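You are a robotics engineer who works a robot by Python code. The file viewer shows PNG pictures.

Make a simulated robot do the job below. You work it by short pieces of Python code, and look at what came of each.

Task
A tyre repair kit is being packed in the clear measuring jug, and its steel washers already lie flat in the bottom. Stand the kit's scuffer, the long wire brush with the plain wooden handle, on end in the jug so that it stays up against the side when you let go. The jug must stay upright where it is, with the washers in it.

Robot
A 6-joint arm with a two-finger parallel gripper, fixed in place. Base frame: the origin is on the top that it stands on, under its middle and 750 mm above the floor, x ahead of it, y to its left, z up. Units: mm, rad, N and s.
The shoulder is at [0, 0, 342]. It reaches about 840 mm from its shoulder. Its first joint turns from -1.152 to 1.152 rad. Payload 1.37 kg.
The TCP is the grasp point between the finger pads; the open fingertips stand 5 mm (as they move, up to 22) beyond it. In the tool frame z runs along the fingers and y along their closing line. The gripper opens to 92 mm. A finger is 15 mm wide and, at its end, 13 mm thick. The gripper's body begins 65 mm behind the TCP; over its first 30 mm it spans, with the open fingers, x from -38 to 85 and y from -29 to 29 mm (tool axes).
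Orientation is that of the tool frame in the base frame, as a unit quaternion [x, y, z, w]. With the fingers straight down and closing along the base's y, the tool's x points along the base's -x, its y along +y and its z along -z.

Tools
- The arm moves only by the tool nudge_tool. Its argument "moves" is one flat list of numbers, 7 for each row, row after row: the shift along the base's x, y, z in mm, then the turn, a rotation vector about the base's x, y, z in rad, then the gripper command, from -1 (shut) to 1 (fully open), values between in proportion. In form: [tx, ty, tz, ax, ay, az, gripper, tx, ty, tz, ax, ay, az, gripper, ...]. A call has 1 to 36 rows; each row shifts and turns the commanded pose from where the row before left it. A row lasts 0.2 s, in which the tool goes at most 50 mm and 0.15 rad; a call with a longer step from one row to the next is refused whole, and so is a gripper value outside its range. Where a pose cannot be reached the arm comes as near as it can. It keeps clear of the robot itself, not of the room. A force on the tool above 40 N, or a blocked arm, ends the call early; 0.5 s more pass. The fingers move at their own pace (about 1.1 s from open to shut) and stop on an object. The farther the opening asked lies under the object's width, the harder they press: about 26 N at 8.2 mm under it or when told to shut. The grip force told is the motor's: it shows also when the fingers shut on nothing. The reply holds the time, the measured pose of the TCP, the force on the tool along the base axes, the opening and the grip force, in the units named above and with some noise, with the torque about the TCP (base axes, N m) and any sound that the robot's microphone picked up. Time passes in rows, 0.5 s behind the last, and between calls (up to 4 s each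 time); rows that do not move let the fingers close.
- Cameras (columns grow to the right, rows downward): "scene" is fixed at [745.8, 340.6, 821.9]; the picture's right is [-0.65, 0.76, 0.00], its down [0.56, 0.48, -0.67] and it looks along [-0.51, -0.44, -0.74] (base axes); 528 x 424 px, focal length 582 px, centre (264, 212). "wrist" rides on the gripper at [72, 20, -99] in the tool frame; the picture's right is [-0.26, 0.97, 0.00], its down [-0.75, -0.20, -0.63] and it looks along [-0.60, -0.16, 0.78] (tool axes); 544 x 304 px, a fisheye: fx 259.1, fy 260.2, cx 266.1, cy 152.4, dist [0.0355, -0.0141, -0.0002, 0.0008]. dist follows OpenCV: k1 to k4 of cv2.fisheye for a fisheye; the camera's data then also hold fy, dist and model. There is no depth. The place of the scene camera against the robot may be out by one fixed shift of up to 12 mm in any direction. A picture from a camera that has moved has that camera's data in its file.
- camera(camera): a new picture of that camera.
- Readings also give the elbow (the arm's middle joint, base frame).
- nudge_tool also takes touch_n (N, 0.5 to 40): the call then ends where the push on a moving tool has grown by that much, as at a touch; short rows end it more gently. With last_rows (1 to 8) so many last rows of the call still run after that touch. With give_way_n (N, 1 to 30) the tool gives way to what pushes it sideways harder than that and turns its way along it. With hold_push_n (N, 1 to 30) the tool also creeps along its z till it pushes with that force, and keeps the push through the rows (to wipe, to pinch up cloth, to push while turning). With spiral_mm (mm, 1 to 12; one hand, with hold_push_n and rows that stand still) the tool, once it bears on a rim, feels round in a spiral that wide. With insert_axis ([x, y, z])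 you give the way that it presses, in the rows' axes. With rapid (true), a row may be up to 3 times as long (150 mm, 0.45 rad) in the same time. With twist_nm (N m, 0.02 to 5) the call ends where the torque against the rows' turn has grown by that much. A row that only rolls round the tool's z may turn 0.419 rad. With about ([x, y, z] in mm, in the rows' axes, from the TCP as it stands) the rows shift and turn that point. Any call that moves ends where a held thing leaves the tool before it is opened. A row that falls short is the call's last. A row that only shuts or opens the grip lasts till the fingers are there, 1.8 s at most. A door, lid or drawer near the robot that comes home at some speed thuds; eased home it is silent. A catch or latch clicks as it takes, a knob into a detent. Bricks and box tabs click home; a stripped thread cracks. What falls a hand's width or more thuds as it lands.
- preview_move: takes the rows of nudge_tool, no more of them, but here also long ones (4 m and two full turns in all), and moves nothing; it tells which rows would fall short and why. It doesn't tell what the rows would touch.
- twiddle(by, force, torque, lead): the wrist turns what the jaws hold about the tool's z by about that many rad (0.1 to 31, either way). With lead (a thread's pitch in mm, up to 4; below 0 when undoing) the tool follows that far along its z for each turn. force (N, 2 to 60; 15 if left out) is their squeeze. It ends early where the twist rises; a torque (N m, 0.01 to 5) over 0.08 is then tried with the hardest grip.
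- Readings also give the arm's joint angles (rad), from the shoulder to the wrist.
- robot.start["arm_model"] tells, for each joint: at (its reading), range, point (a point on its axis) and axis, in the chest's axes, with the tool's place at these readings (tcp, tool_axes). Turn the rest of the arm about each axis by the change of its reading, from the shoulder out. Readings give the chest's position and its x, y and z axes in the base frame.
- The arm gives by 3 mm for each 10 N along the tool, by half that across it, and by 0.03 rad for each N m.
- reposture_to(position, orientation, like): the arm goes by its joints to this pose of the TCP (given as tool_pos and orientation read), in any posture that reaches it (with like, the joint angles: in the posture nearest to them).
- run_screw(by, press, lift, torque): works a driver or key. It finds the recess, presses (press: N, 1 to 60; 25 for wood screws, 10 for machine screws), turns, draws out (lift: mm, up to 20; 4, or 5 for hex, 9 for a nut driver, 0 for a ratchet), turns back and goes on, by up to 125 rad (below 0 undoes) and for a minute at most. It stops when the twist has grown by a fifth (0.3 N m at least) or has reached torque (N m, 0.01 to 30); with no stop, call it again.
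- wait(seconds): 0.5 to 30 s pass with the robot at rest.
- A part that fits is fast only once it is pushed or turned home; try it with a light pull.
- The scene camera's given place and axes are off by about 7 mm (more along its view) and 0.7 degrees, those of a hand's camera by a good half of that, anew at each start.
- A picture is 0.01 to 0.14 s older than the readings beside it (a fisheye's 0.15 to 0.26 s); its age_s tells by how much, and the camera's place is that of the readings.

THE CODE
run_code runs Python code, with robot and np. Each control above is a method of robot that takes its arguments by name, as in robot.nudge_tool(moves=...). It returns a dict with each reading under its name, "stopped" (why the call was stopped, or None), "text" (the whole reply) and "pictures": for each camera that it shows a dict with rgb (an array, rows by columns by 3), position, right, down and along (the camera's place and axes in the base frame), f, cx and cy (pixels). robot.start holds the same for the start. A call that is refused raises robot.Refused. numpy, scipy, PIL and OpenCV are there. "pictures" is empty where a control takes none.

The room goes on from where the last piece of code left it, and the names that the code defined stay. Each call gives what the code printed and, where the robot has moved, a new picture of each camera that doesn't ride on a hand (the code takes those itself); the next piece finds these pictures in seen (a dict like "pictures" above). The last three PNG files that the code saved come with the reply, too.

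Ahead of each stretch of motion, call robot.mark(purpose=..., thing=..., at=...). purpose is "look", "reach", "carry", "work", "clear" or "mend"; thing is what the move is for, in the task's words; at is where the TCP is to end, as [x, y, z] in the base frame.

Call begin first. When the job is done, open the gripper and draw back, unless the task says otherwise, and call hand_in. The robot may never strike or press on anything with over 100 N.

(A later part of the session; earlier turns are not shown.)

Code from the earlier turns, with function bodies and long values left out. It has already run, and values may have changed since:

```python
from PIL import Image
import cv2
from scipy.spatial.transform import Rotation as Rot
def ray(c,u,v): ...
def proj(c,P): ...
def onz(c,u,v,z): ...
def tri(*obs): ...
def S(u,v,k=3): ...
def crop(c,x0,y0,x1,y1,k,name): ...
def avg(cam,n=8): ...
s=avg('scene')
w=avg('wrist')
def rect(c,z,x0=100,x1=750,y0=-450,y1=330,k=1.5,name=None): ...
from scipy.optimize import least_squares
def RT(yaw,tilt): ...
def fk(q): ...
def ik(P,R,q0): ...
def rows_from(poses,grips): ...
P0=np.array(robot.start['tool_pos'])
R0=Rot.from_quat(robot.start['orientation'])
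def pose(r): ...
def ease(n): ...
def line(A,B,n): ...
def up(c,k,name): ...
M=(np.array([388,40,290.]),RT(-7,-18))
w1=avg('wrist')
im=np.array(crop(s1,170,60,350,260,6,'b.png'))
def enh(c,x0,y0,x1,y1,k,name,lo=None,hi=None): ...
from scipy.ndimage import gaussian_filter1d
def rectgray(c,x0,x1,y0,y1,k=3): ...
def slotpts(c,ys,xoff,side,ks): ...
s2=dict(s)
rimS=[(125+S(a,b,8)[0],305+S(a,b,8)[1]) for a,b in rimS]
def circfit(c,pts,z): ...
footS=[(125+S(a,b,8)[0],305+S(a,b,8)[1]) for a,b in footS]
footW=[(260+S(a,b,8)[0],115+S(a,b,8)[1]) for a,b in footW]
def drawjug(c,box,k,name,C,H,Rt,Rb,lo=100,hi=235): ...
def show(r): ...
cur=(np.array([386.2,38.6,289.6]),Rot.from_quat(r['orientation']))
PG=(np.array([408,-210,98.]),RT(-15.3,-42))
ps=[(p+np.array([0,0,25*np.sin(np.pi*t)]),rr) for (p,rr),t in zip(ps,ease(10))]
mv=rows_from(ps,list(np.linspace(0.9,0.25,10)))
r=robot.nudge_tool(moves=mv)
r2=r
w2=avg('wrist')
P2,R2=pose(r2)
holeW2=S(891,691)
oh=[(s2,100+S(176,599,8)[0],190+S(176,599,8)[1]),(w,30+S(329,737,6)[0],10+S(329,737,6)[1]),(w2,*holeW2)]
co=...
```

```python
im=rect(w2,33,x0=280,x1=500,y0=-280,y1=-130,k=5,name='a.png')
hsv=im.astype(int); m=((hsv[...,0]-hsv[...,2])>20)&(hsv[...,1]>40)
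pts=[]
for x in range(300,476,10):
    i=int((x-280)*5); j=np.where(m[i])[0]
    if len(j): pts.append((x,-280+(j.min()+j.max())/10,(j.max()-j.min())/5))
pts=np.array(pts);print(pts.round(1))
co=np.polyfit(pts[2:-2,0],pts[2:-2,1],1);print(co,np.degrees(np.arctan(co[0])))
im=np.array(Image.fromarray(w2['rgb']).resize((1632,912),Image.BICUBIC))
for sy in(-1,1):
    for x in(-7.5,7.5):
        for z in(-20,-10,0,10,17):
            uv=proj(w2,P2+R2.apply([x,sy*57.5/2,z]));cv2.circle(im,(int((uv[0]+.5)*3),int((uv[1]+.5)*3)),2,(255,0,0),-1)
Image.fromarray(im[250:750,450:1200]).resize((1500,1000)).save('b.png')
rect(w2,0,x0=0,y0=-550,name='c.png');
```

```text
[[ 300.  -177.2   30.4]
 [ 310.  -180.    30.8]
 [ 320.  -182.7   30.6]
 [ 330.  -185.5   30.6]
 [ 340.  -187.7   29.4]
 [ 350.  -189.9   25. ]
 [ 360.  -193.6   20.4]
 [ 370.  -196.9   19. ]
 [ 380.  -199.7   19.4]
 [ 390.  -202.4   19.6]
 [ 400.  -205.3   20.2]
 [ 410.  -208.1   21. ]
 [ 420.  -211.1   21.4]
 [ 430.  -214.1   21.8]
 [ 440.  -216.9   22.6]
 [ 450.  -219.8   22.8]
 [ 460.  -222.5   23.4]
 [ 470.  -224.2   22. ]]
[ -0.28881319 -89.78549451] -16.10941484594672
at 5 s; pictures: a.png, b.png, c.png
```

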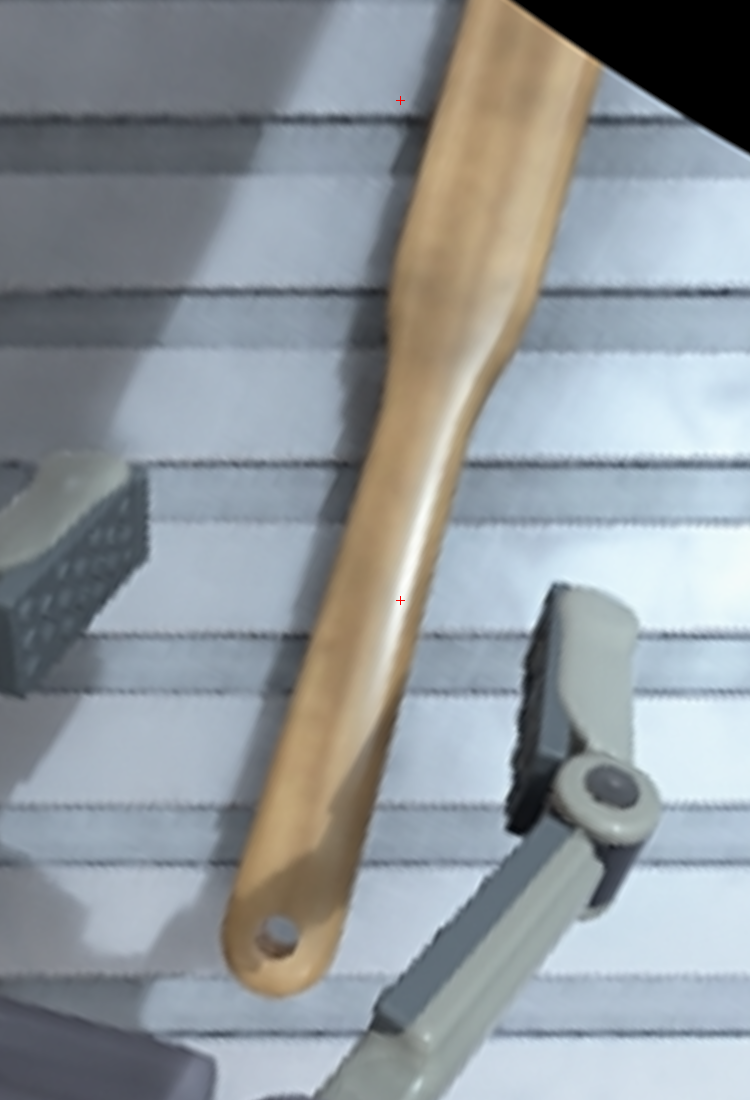

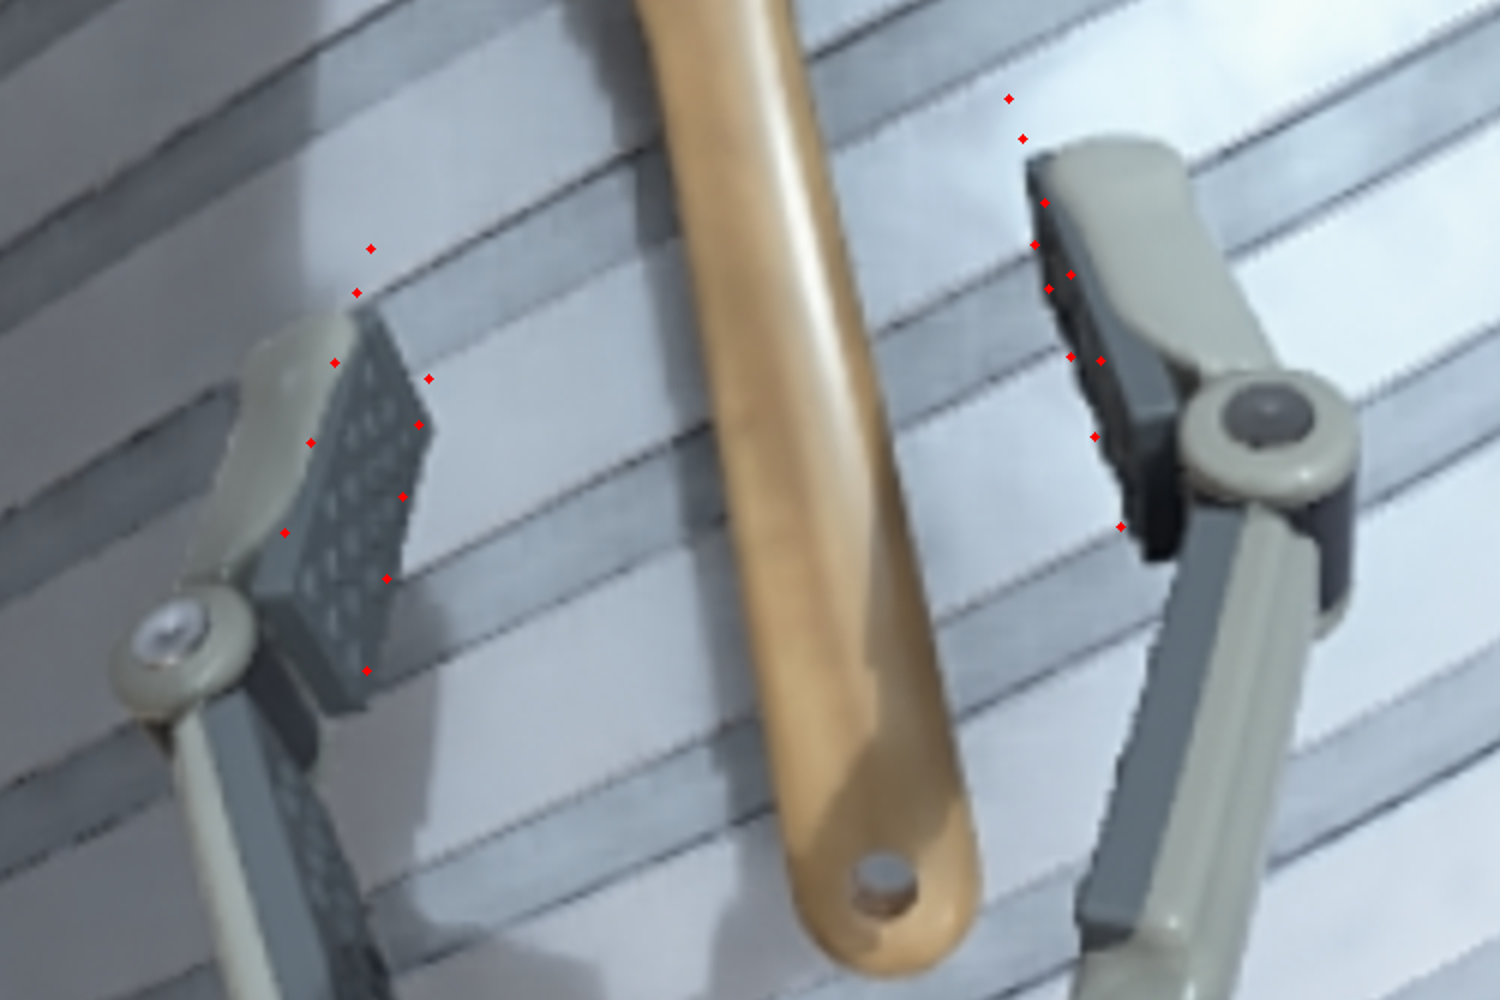

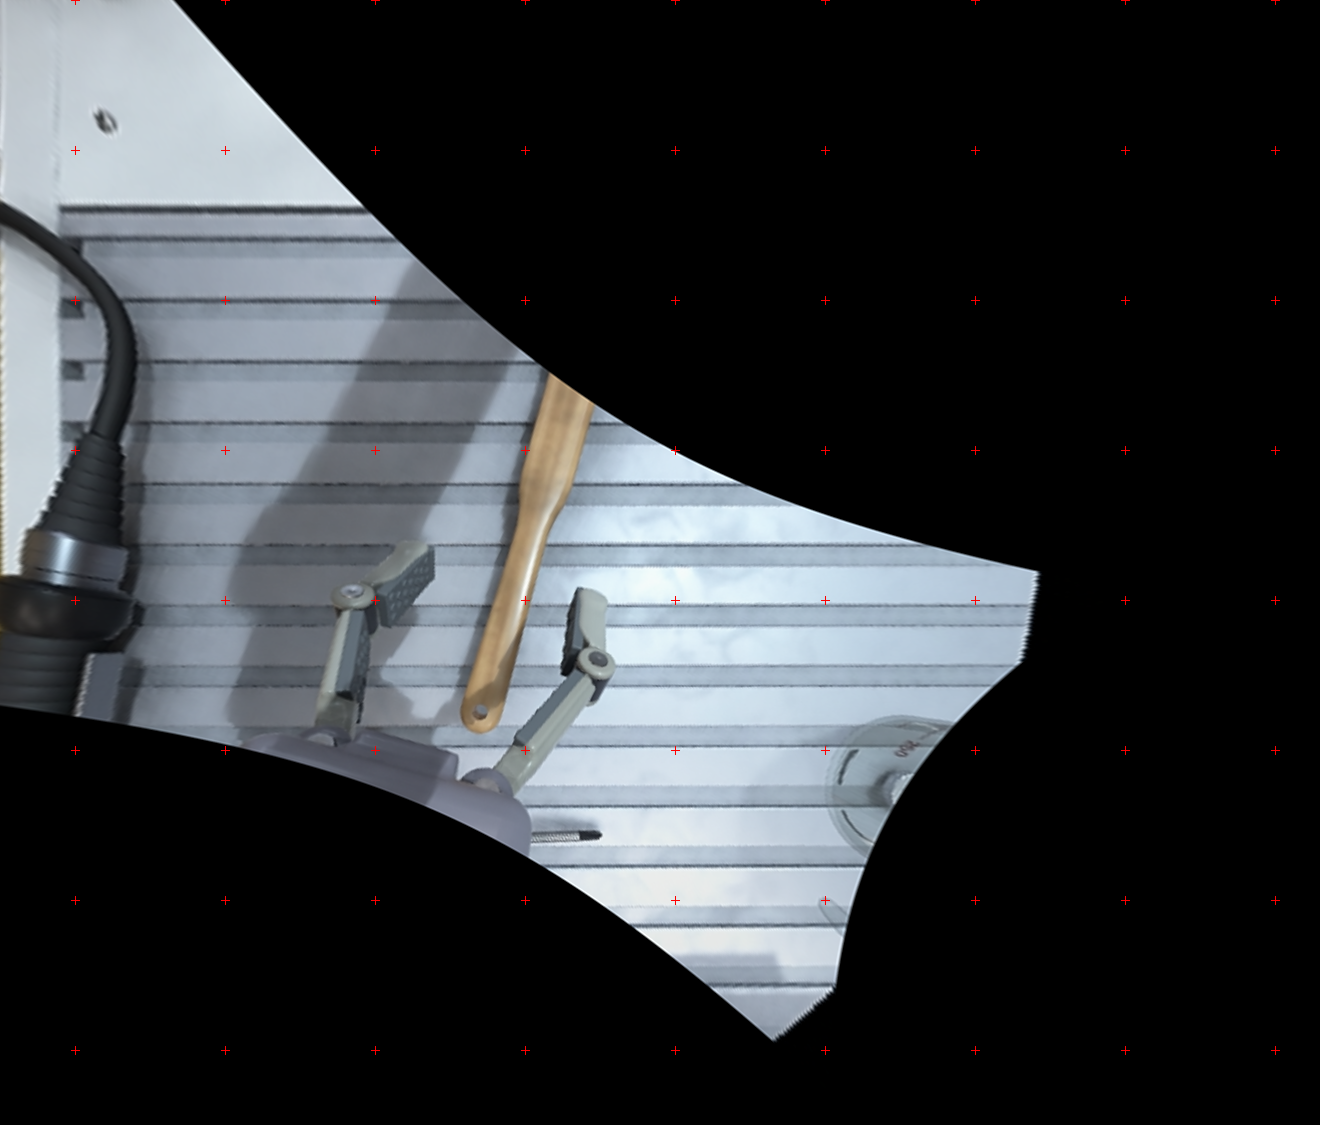

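```python
def slotobs(c,ys,xf,side,ks):
    out=[]
    for y in ys:
        for k in ks:
            xc=xf(k)
            uv=proj(c,np.array([xc,y,0.]));H,W=c['rgb'].shape[:2]
            if not(8<uv[0]<W-8 and 8<uv[1]<H-8): continue
            xs,g=rectgray(c,xc-4,xc+4,y-10,y+10)
            i=np.argmin(gaussian_filter1d(g,1.5))
            if i<4 or i>len(xs)-5 or min(g[0],g[-1])-g[i]<6: continue
            out.append((k,side,*proj(c,np.array([xs[i],y,0.]))))
    return out
ys=range(-400,200,40)
SO={'s':slotobs(s,ys,lambda k:140.1+41.3*k,0,range(14)),
 'w':slotobs(w,ys,lambda k:152.3+41.18*k,0,range(3))+slotobs(w,ys,lambda k:166.2+40.85*k,1,range(5,14)),
 'w1':slotobs(w1,ys,lambda k:153.5+41.15*k,0,range(4))+slotobs(w1,ys,lambda k:168.6+40.7*k,1,range(6,14)),
 'w2':slotobs(w2,ys,lambda k:159.5+40.7*k,0,range(6))+slotobs(w2,ys,lambda k:497+40*(k-8),1,range(8,13))}
print({k:len(v) for k,v in SO.items()})
cams={'s':s,'w':w,'w1':w1,'w2':w2}
def adj(c,d):
    c=dict(c);Rm=np.stack([c['right'],c['down'],c['along']],1)
    c['position']=c['position']+Rm@d[:3];Rn=Rm@Rot.from_rotvec(d[3:]/1000).as_matrix()
    c['right'],c['down'],c['along']=Rn.T;return c
def rp(c,px,py,x0=0,y0=-550,k=1.5): return tuple(proj(c,np.array([x0+py/k,y0+px/k,0.])))
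PT={'hole':[('s',100+S(176,599,8)[0],190+S(176,599,8)[1]),('w',30+S(329,737,6)[0],10+S(329,737,6)[1]),('w2',*S(892,692))],
 'washer':[('s',125+S(745,782,8)[0],305+S(745,782,8)[1]),('w',30+S(991,637,6)[0],10+S(991,637,6)[1]),('w1',260+S(458,366,8)[0],115+S(458,366,8)[1])],
 'sd':[('w2',*S(1243,802)),('w',*S(389,437)),('w1',*S(650,619)),('s',*S(338,1007))],
 'screw':[('w2',*S(121,146)),('w1',*S(64,182)),('s',*S(549,336))]}
# table edges (y const): right edge of the slots, left edge
EO=[('s',0,*rp(s,990,py,-150,-450)) for py in (420,600,800)]+[('w',0,*rp(w,990,py,-150,-450)) for py in (740,1000,1200)]+[('w1',0,*rp(w1,1137,py)) for py in (470,640,1050)]
def rays(c,uv): return np.array([ray(c,u,v)[1] for u,v in uv])
def camray0(c,uv):
    Rm=np.stack([c['right'],c['down'],c['along']],1);return rays(c,uv)@Rm
SR={k:camray0(cams[k],np.array(v)[:,2:]) for k,v in SO.items()}
# pad corners in w2 (tip corners, inner face)
padpx=[((372,305),(7.5,-1)),((435,430),(-7.5,-1)),((1027,160),(7.5,1))]
def unpack(p):
    C={k:adj(c,p[:6] if k=='s' else p[6:12]) for k,c in cams.items()}
    for i,k in enumerate(('w','w1','w2')): C[k]=adj(C[k],p[17+6*i:23+6*i])
    return C
def res(p):
    C=unpack(p);x0,pt,wd,ye,zt=p[12:17];o=[]
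    for k,v in SO.items():
        v=np.array(v);c=C[k];d=SR[k]@np.stack([c['right'],c['down'],c['along']],0)
        X=c['position'][0]+d[:,0]*(-0.5-c['position'][2])/d[:,2]
        o+=list((X-(x0+pt*v[:,0]+wd*v[:,1]))/0.8)
    for k,_,u,v in EO: o.append((onz(C[k],u,v,0)[1]-ye)/1.0)
    for n,ob in PT.items():
        A=np.zeros((3,3));b=np.zeros(3);L=[]
        for k,u,v in ob:
            q,d=ray(C[k],u,v);Mx=np.eye(3)-np.outer(d,d);A+=Mx;b+=Mx@q;L.append((q,Mx))
        X=np.linalg.solve(A,b)
        for q,Mx in L:o+=list(Mx@(X-q)/0.7)
        if n=='screw':o.append(X[2]/1.5)
    c=adj(w2,p[6:12])
    for (a,b),(x,sy) in padpx:
        uv=proj(c,P2+R2.apply([x,sy*57.5/2,zt]));o+=list((uv-np.array(S(450+a/2,250+b/2)))/2.0)
    o+=list(p[:3]/8)+list(p[3:6]/8)+list(p[6:9]/2.5)+list(p[9:12]/5)
    for i in range(3):o+=list(p[17+6*i:20+6*i]/.5)+list(p[20+6*i:23+6*i]/1.0)
    return np.array(o)
p0=np.zeros(35);p0[12:17]=[153,41,13,209,10]
o=least_squares(res,p0,loss='soft_l1');pb=o.x;print(pb.round(2),np.median(abs(o.fun)))
C=unpack(pb)
for n,ob in PT.items():print(n,tri(*[(C[k],u,v) for k,u,v in ob]))
print('scene shift',C['s']['position']-s['position'],'w2 shift',C['w2']['position']-w2['position'])
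print(circfit(C['s'],footS,0),circfit(C['w1'],footW,0))
for z in (135,140,145,150): print(z,circfit(C['s'],rimS,z))
for zz in (34,):
    im=rect(C['w2'],zz,x0=280,x1=500,y0=-280,y1=-130,k=5)
    hsv=im.astype(int); m=((hsv[...,0]-hsv[...,2])>20)&(hsv[...,1]>40)
    pts=np.array([(x,-280+(np.where(m[int((x-280)*5)])[0].min()+np.where(m[int((x-280)*5)])[0].max())/10) for x in [300,310,320,370,380,390,400,410,420,430,440,450]])
    co=np.polyfit(pts[:,0],pts[:,1],1);print(co,np.degrees(np.arctan(co[0])),np.polyval(co,408))
ims=[rect(C[k],34,x0=180,x1=500,y0=-270,y1=-120,k=3) for k in cams];Image.fromarray(np.hstack(ims)).save('d.png')
```

```text
{'s': 167, 'w': 135, 'w1': 126, 'w2': 59}
[-3.1100e+00  2.9200e+00  4.0000e-02 -5.5600e+00 -3.8700e+00  2.4700e+00
 -1.8200e+00 -2.9000e+00 -1.6100e+00 -4.1200e+00  5.3500e+00  5.0000e-02
  1.5396e+02  4.0960e+01  1.2410e+01  2.1012e+02  1.2240e+01 -1.0000e-01
  7.7000e-01  1.0000e-01 -5.2000e-01 -3.7000e-01 -1.0000e-01  2.6000e-01
 -1.0000e-02  2.7000e-01 -2.8000e-01  1.0100e+00 -3.9000e-01 -3.4000e-01
 -2.0100e+00 -6.5000e-01  7.6000e-01 -2.8000e-01  5.5000e-01] 0.20795216350766055
hole (array([ 462.2, -222.1,   42.2]), [0.3, 0.3, 0.3])
washer (array([522.9,  52.9,  10.4]), [0.4, 0.3, 0.4])
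sd (array([ 550.3, -149.3,    8.9]), [0.7, 0.2, 0.5, 0.1])
screw (array([  80.2, -476.1,    1.4]), [0.4, 0.3, 0.1])
scene shift [ 3.64073525 -0.98365156 -1.99970247] w2 shift [-5.07470071  0.65041895  2.75830585]
(array([523.3,  52.7,  39.3]), np.float64(0.23)) (array([525.2,  52.5,  39.3]), np.float64(0.4))
135 (array([518.1,  50.2,  61.3]), np.float64(0.26))
140 (array([519.8,  52.3,  60.9]), np.float64(0.26))
145 (array([521.5,  54.5,  60.4]), np.float64(0.25))
150 (array([523.2,  56.6,  60. ]), np.float64(0.25))
[ -0.28489547 -91.60691057] -15.902012592390047 -207.844262485482
at 5 s; pictures: d.png
```

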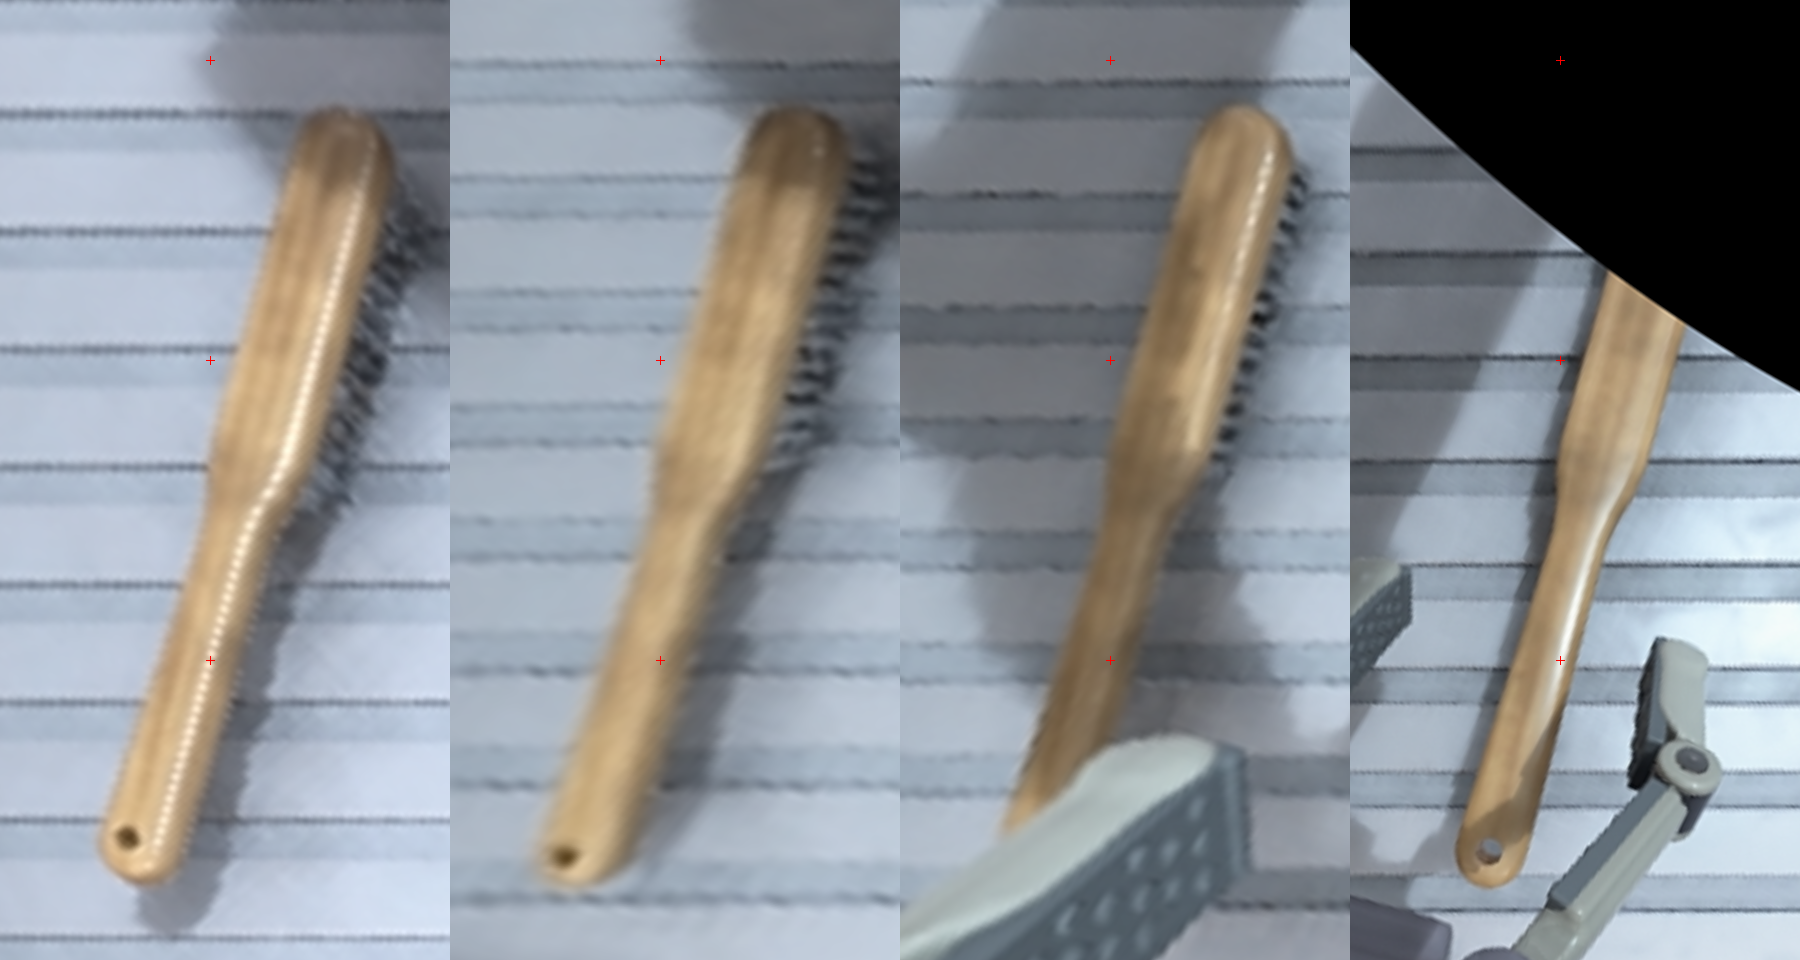

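```python
G=(np.array([408.3,-207.9,35.]),RT(-15.8,-42))
ps=line((P2,R2),G,5)
mv=rows_from(ps,[0.25,0.2,0.1,0.05,0.0])+[0,0,0,0,0,0,0.0]+[0,0,0,0,0,0,-1]
robot.mark(purpose='reach',thing='scuffer (wire brush)',at=[408,-208,35])
r=robot.nudge_tool(moves=mv);show(r);r3=r
w3=avg('wrist',4);s3=avg('scene',4)
up(w3,3,'a.png');crop(s3,20,150,280,320,6,'b.png');
```

```text
{'stopped': None, 'clock': 6.8, 'tool_pos': [409.3, -208.1, 33.0], 'orientation': [0.129, 0.925, 0.049, -0.354], 'force': [0.1, 0.3, 0.3], 'moment': [0.01, -0.01, -0.02], 'gripper_width': 20.4, 'gripper_force': 25.9, 'joint angles': [0.429, 1.468, 0.0, 0.857, -0.101, 1.541, -0.112]}
at 7 s; pictures: scene, a.png, b.png
```

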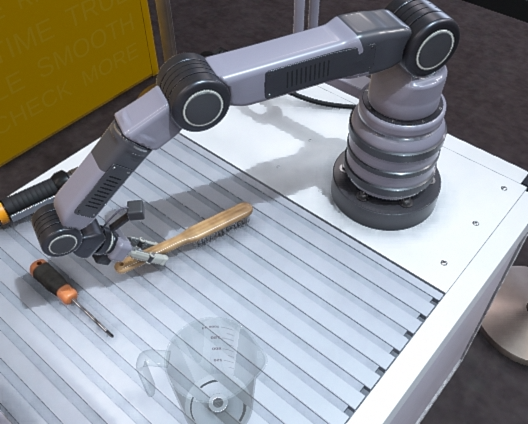

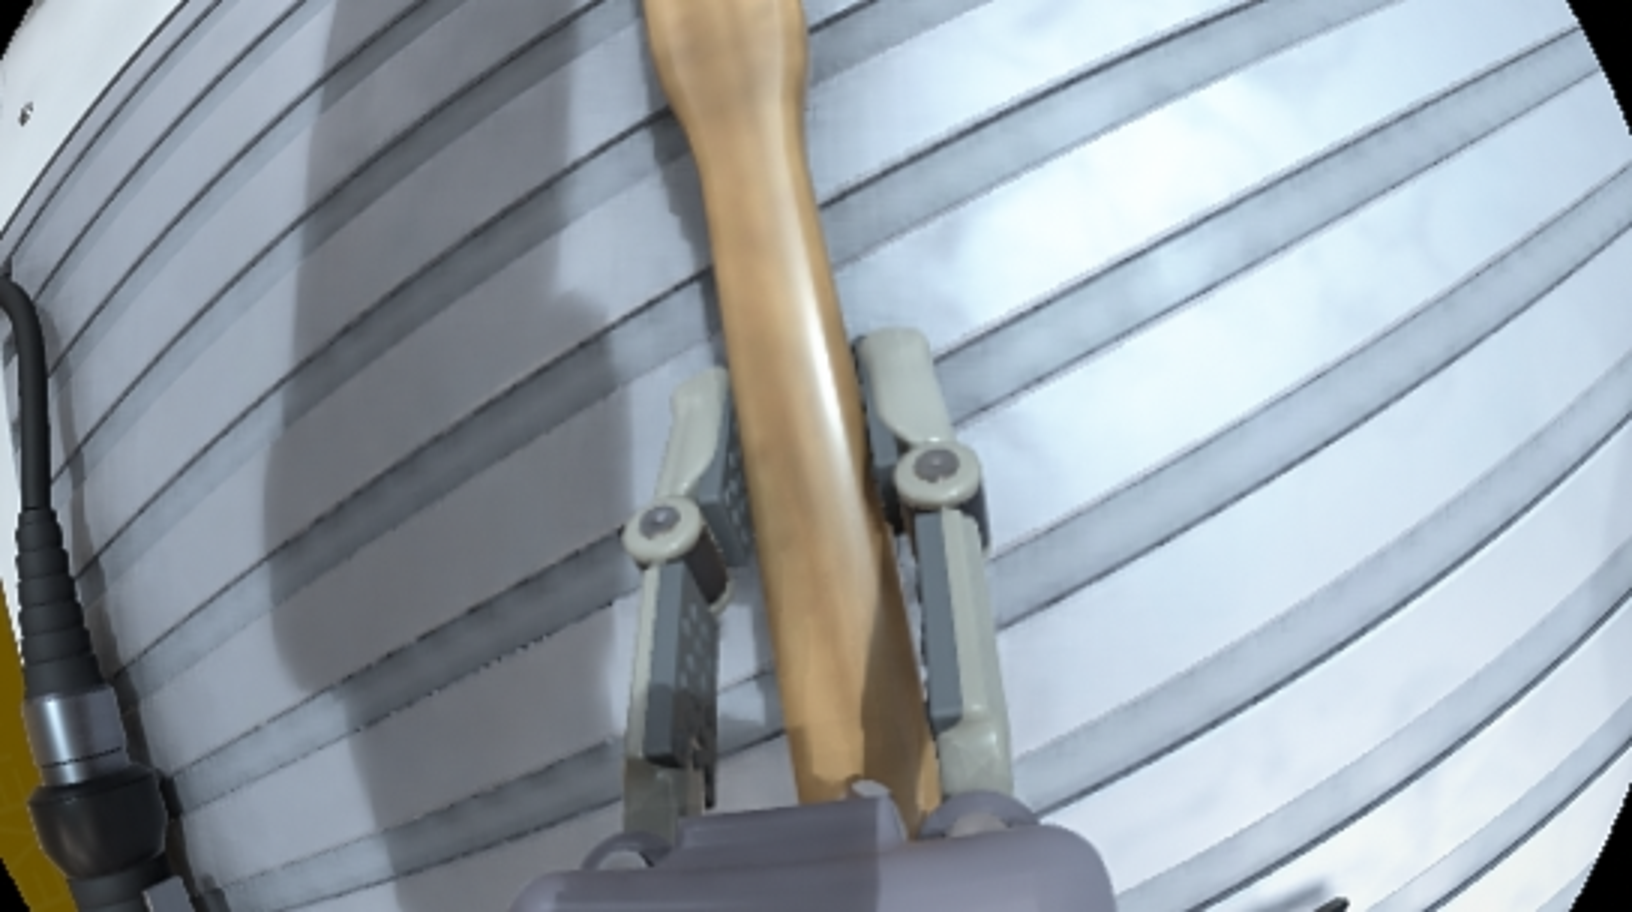

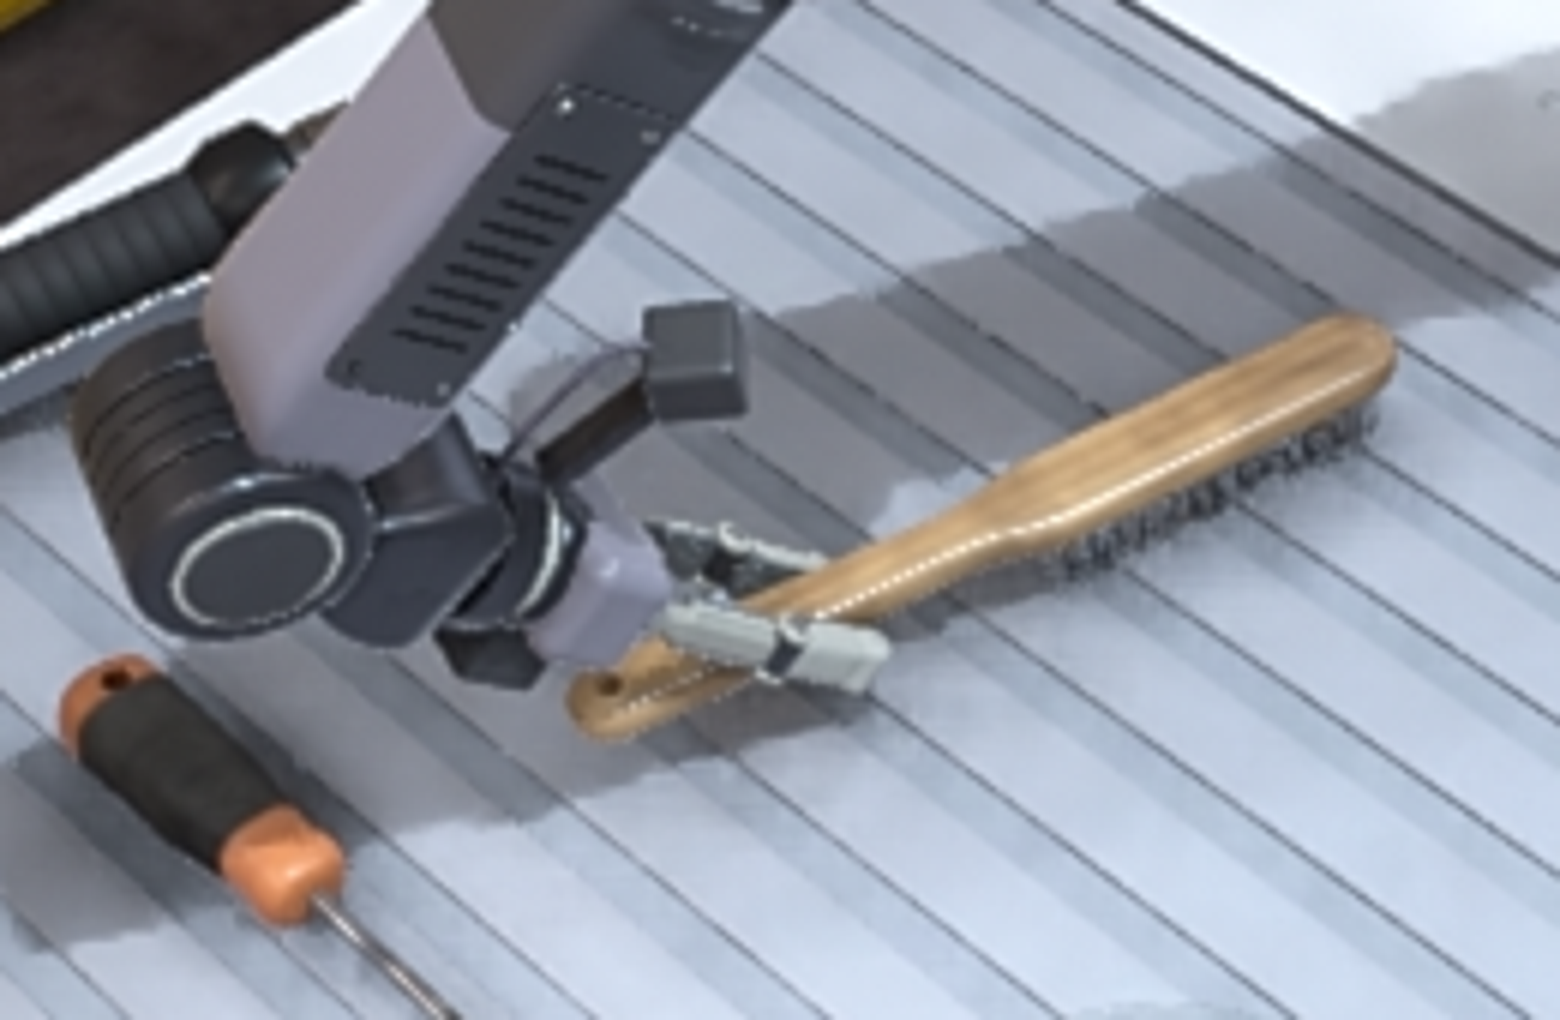

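```python
P3,R3=pose(r3)
# brush frame: s (tip->handle), w (width), n (back normal), origin tip, mid wood
ya=np.radians(-15.8);es=np.array([np.cos(ya),np.sin(ya),0]);en=np.array([0,0,1.]);ew=np.cross(en,es)
tipW=np.array([215.7,-153.3,33.5])
Rb_t=R3.inv()*Rot.from_matrix(np.stack([es,ew,en],1));tip_t=R3.inv().apply(tipW-P3);print(tip_t)
def brushpts():
    o=[]
    for s_,hw in [(0,0),(2,7),(6,12),(15,15),(40,15),(70,15),(100,15),(128,15),(150,9.5),(180,9.7),(220,10.5),(258,11.5),(266,8),(270,0)]:
        o+=[(s_,hw,0),(s_,-hw,0)]
    o+=[(s_,w_,-33.5) for s_ in (16,128) for w_ in (-11,11)]+[(256,0,8.5)]
    return np.array(o,float)
def brushW(P,R,B=None):
    B=brushpts() if B is None else B
    return P+R.apply(tip_t+Rb_t.apply(B))
def overlay(c,box,k,pts,name,lo=0,hi=255):
    im=enh(c,*box,k,None,lo,hi).copy()
    for uv in proj(c,pts): cv2.circle(im,(int((uv[0]+.5-box[0])*k),int((uv[1]+.5-box[1])*k)),2,(255,0,0),-1)
    Image.fromarray(im).save(name)
def SC(c): return adj(c,pb[:6])
def WC(c): return adj(c,pb[6:12])
overlay(SC(s3),(100,190,270,290),8,brushW(P3,R3),'a.png')
overlay(WC(w3),(170,0,370,304),4,brushW(P3,R3),'b.png')
# commanded chain
Pc=np.array([367.4,252.5,381.8])+(M[0]-P0)+(PG[0]-cur[0])+(G[0]-P2)
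Rc=(G[1]*R2.inv())*(PG[1]*cur[1].inv())*(M[1]*R0.inv())*Rot.from_quat([0,1,0,0])
print(Pc,P3,(Rc*R3.inv()).as_rotvec())
JC=np.array([523.5,52.7,0]);yawJ=np.degrees(np.arctan2(JC[1],JC[0]));uJ=JC/np.linalg.norm(JC);Z=np.array([0,0,1.])
def place(rt,zt,lam):
    R=RT(yawJ,48+lam);T=JC-rt*uJ+zt*Z
    P=T-R.apply(tip_t*np.array([1,0,1]));return P,R
A=place(20,178,9.5);print(A[0],place(24,4,9.5)[0])
qa=ik(Pc,Rc,r3['joint angles'])
q1=ik(Pc+np.array([0,2,60]),RT(-15.8,-39),qa)
q2=ik(np.array([435,-150,225.]),RT(-17,-8),q1)
q3=ik(np.array([462,-35,345.]),RT(-4.33,33),q2)
qe=ik(*A,np.array([-0.1,0.2,0,2.1,0,-0.2,0]))
Q=np.array([qa,q1,q2,q3,qe]);Q[3,[4,6]]=0;Q[4,[4,6]]=0;print(Q.round(3))
from scipy.interpolate import PchipInterpolator
sp=PchipInterpolator([0,0.1,0.42,0.76,1],Q)
N=19
psC=[fk(sp(t)) for t in ease(N)]
psC[0]=(Pc,Rc)
for (p,rr),t,i in zip(psC,ease(N),range(99)):
    b=brushW(p,rr);d=np.linalg.norm(b[:,:2]-JC[:2],axis=1)
    print(p.round(),'tip',b[0].round(),'minz',b[:,2].min().round(),'dist',d.min().round(),'j5',sp(t)[5].round(2))
mvC=rows_from(psC,[-1]*N);a=np.array(mvC).reshape(-1,7);print(np.linalg.norm(a[:,:3],axis=1).max(),np.linalg.norm(a[:,3:6],axis=1).max())
rest=rows_from([psC[-1],place(24,90,9.5),place(24,4,9.5)],[-1,-1])
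print(robot.preview_move(moves=mvC+rest)['text'])
```

```text
[150.14418025  -0.20729052 133.94376494]
[ 408.  -209.3   33.9] [ 409.3 -208.1   33. ] [0.0018605  0.00463029 0.001257  ]
[471.46836758  47.46204961 376.59824971] [467.48848314  47.06140031 202.59824971]
[[ 0.43   1.472 -0.     0.846 -0.104  1.553 -0.113]
 [ 0.429  1.28  -0.     1.046 -0.097  1.491 -0.112]
 [ 0.33   0.73  -0.     1.599 -0.006  0.952 -0.03 ]
 [ 0.076  0.287 -0.     2.033  0.     0.246  0.   ]
 [-0.1    0.233  0.     2.244  0.    -0.339  0.   ]]
[ 408. -209.   34.] tip [ 214. -155.   35.] minz 1.0 dist 272.0 j5 1.55
[ 408. -209.   48.] tip [ 215. -155.   48.] minz 14.0 dist 272.0 j5 1.54
[ 408. -209.   67.] tip [ 215. -154.   64.] minz 31.0 dist 272.0 j5 1.53
[ 408. -207.   91.] tip [ 215. -153.   82.] minz 49.0 dist 271.0 j5 1.5
[ 409. -204.  116.] tip [ 216. -150.   98.] minz 66.0 dist 268.0 j5 1.45
[ 412. -197.  141.] tip [ 222. -141.  107.] minz 77.0 dist 260.0 j5 1.37
[ 418. -185.  167.] tip [ 233. -129.  112.] minz 84.0 dist 247.0 j5 1.26
[ 426. -170.  191.] tip [ 250. -115.  112.] minz 88.0 dist 232.0 j5 1.14
[ 433. -155.  216.] tip [ 268. -104.  113.] minz 92.0 dist 215.0 j5 1.0
[ 439. -140.  242.] tip [288. -97. 116.] minz 100.0 dist 197.0 j5 0.87
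[ 446. -119.  273.] tip [314. -87. 124.] minz 113.0 dist 173.0 j5 0.73
[453. -93. 303.] tip [345. -73. 135.] minz 130.0 dist 145.0 j5 0.58
[458. -67. 328.] tip [375. -55. 145.] minz 145.0 dist 119.0 j5 0.44
[461. -42. 343.] tip [402. -37. 151.] minz 151.0 dist 96.0 j5 0.29
[464. -21. 348.] tip [424. -19. 151.] minz 151.0 dist 76.0 j5 0.15
[467.  -2. 355.] tip [446.  -2. 154.] minz 154.0 dist 54.0 j5 0.02
[469.  15. 361.] tip [466.  14. 160.] minz 160.0 dist 35.0 j5 -0.1
[470.  29. 368.] tip [483.  30. 167.] minz 167.0 dist 14.0 j5 -0.2
[471.  40. 373.] tip [495.  42. 173.] minz 173.0 dist 3.0 j5 -0.28
[471.  47. 377.] tip [504.  50. 178.] minz 178.0 dist 13.0 j5 -0.34
40.48654660828681 0.1685150472023442
every row is in reach
at 7 s; pictures: scene, a.png, b.png
```

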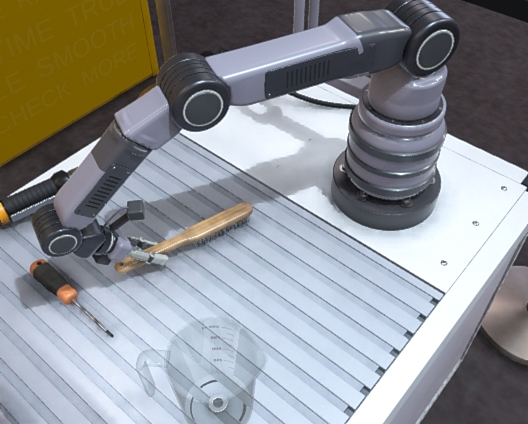

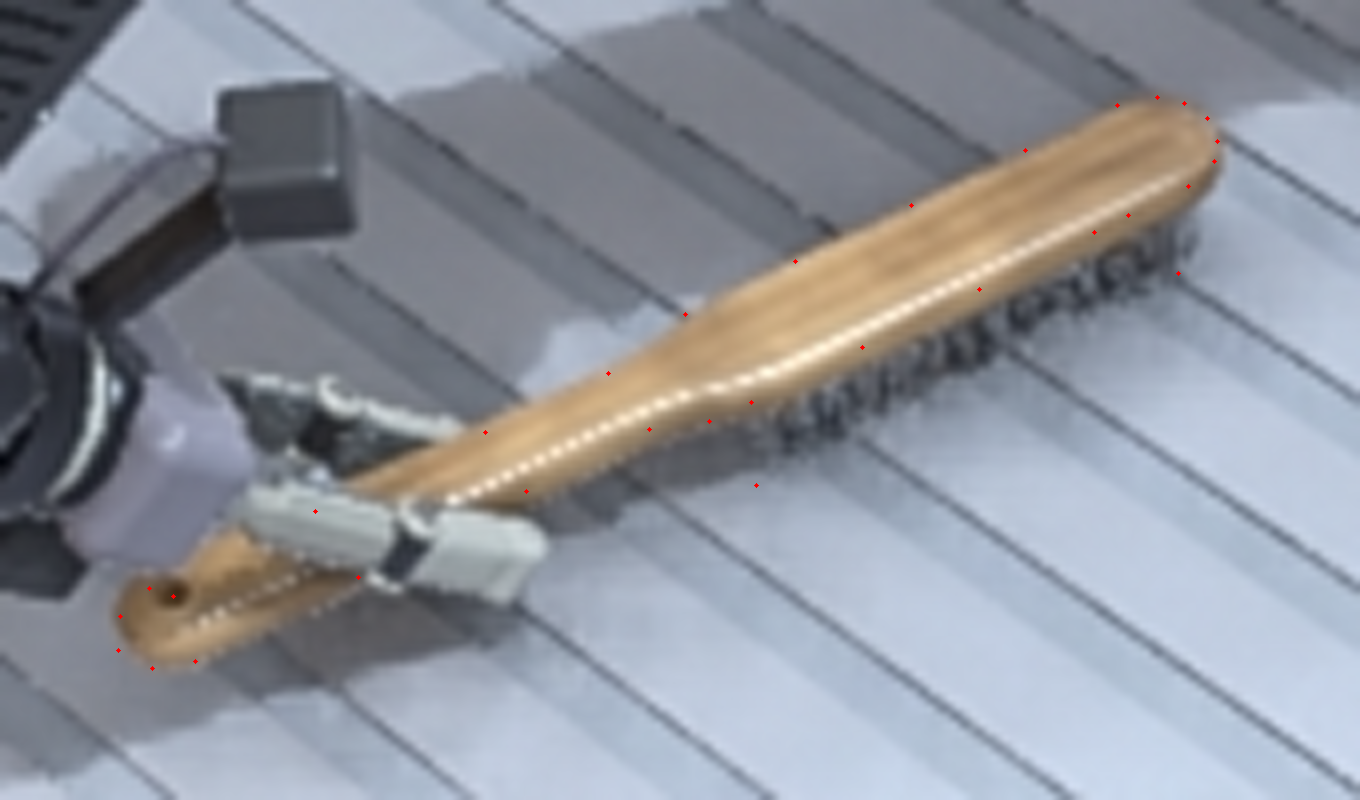

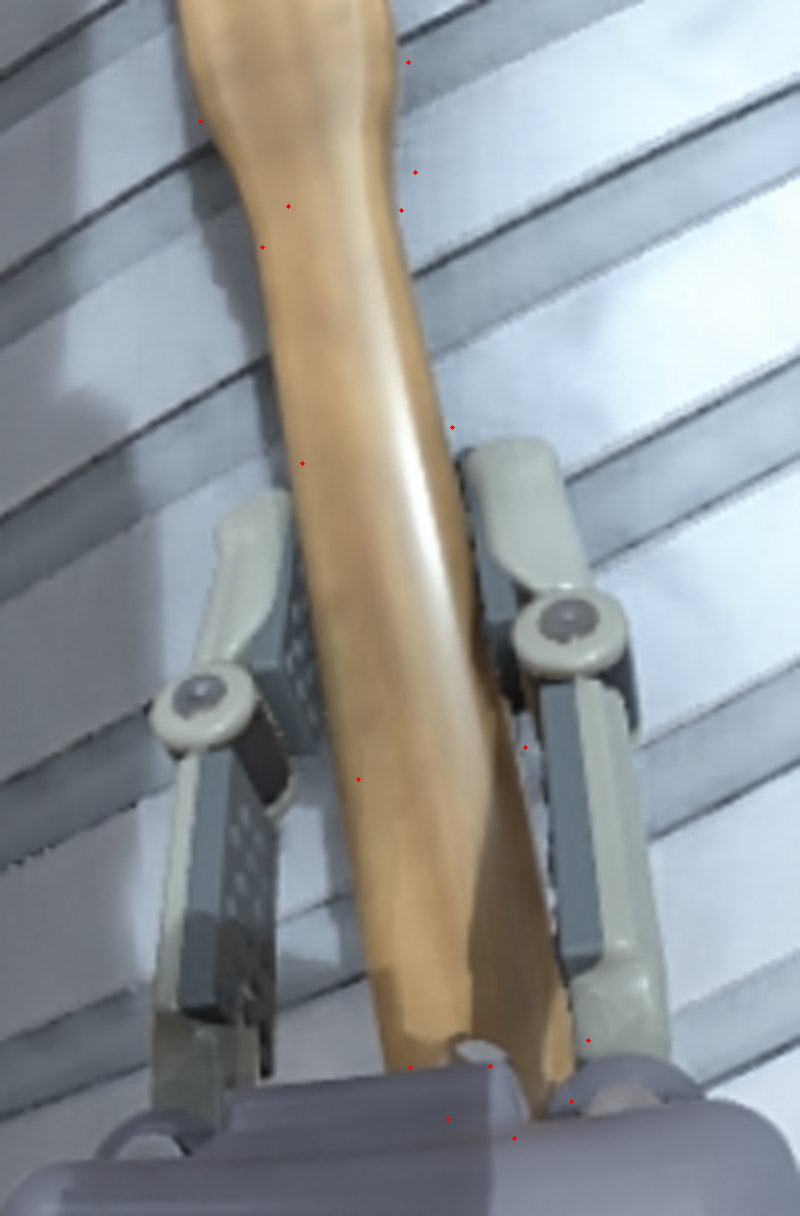

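```python
q2=ik(np.array([435,-150,245.]),RT(-17,-8),q1)
q3=ik(np.array([464,-30,385.]),RT(-3.7,36),q2)
A=place(20,172,9.5)
qe=ik(*A,qe)
Q=np.array([qa,q1,q2,q3,qe]);Q[3,[4,6]]=0;Q[4,[4,6]]=0
sp=PchipInterpolator([0,0.1,0.42,0.78,1],Q)
N=23
psC=[fk(sp(t)) for t in ease(N)];psC[0]=(Pc,Rc)
for (p,rr),t in zip(psC,ease(N)):
    b=brushW(p,rr);d=np.linalg.norm(b[:,:2]-JC[:2],axis=1)
    print(p.round(),'tip',b[0].round(),'minz',b[:,2].min().round(),'dist',d.min().round(),'j5',sp(t)[5].round(2))
mvC=rows_from(psC,[-1]*N);a=np.array(mvC).reshape(-1,7);print(np.linalg.norm(a[:,:3],axis=1).max(),np.linalg.norm(a[:,3:6],axis=1).max())
rest=rows_from([psC[-1],place(24,90,9.5),place(24,4,9.5)],[-1,-1])
print(robot.preview_move(moves=mvC+rest)['text'])
```

```text
[ 408. -209.   34.] tip [ 214. -155.   35.] minz 1.0 dist 272.0 j5 1.55
[ 408. -209.   45.] tip [ 214. -155.   45.] minz 11.0 dist 272.0 j5 1.55
[ 408. -209.   59.] tip [ 214. -154.   58.] minz 24.0 dist 272.0 j5 1.53
[ 408. -208.   78.] tip [ 214. -154.   72.] minz 39.0 dist 271.0 j5 1.51
[ 408. -207.   99.] tip [ 215. -152.   87.] minz 55.0 dist 270.0 j5 1.48
[ 410. -204.  121.] tip [ 217. -149.  101.] minz 69.0 dist 267.0 j5 1.44
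[ 413. -198.  145.] tip [ 223. -142.  112.] minz 81.0 dist 260.0 j5 1.38
[ 418. -188.  170.] tip [ 231. -132.  119.] minz 91.0 dist 251.0 j5 1.3
[ 424. -177.  194.] tip [ 244. -121.  125.] minz 99.0 dist 238.0 j5 1.21
[ 430. -164.  219.] tip [ 258. -110.  129.] minz 106.0 dist 224.0 j5 1.12
[ 434. -152.  242.] tip [ 273. -102.  133.] minz 113.0 dist 211.0 j5 1.01
[ 440. -139.  268.] tip [291. -97. 139.] minz 124.0 dist 196.0 j5 0.92
[ 446. -122.  299.] tip [314. -89. 151.] minz 140.0 dist 177.0 j5 0.81
[ 452. -102.  332.] tip [341. -79. 166.] minz 160.0 dist 154.0 j5 0.71
[457. -80. 360.] tip [368. -66. 180.] minz 179.0 dist 132.0 j5 0.6
[460. -59. 379.] tip [393. -51. 190.] minz 190.0 dist 111.0 j5 0.48
[463. -39. 387.] tip [413. -35. 192.] minz 192.0 dist 94.0 j5 0.37
[465. -22. 382.] tip [429. -20. 184.] minz 184.0 dist 75.0 j5 0.24
[468.  -6. 378.] tip [446.  -6. 178.] minz 178.0 dist 57.0 j5 0.12
[470.   9. 375.] tip [462.   8. 174.] minz 174.0 dist 40.0 j5 -0.01
[472.  22. 374.] tip [477.  22. 173.] minz 173.0 dist 23.0 j5 -0.12
[472.  33. 373.] tip [489.  34. 172.] minz 172.0 dist 7.0 j5 -0.22
[472.  41. 372.] tip [498.  43. 172.] minz 172.0 dist 6.0 j5 -0.3
[471.  47. 371.] tip [504.  50. 172.] minz 172.0 dist 13.0 j5 -0.36
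38.59214724330074 0.14715898341836095
every row is in reach
at 7 s; pictures: scene
```

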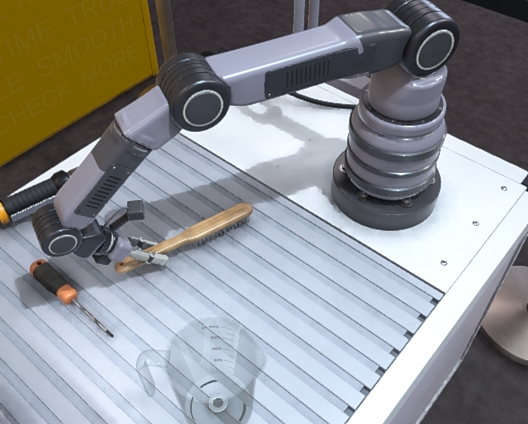

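```python
robot.mark(purpose='carry',thing='scuffer (wire brush) to the measuring jug',at=[467,47,203])
r=robot.nudge_tool(moves=mvC);show(r);r4=r;print(r['text'])
Pc,Rc=psC[-1]
P4,R4=pose(r4);print(Pc-P4,(Rc*R4.inv()).as_rotvec())
w4=avg('wrist',4);s4=avg('scene',6)
overlay(SC(s4),(130,130,330,424),4,brushW(P4,R4),'a.png')
overlay(WC(w4),(170,0,370,304),4,brushW(P4,R4),'b.png')
```

```text
{'stopped': None, 'clock': 11.9, 'tool_pos': [471.4, 45.3, 370.9], 'orientation': [-0.042, 0.876, 0.023, 0.48], 'force': [-0.2, -0.2, -0.4], 'moment': [-0.01, 0.01, -0.02], 'gripper_width': 20.4, 'gripper_force': 25.8, 'joint angles': [-0.099, 0.248, 0.0, 2.25, -0.002, -0.358, 0.002]}
clock: 11.9
tool_pos: [471.4, 45.3, 370.9]
orientation: [-0.042, 0.876, 0.023, 0.48]
force: [-0.2, -0.2, -0.4]
moment: [-0.01, 0.01, -0.02]
gripper_width: 20.4
gripper_force: 25.8
joint angles: [-0.099, 0.248, 0.0, 2.25, -0.002, -0.358, 0.002]
elbow: [116.9, 8.4, 682.0]
joints allow a turn about the tool's z of: [2.967, -2.967]
chest position: [0.4, -0.6, 341.4]
chest axes: [[1.0, 0.0, 0.0], [0.0, 1.0, 0.0], [0.0, 0.0, 1.0]]
[ 0.07139495  2.13205559 -0.30173757] [ 4.70547419e-05 -1.03720139e-03  4.39253041e-03]
at 12 s; pictures: scene, a.png, b.png
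```

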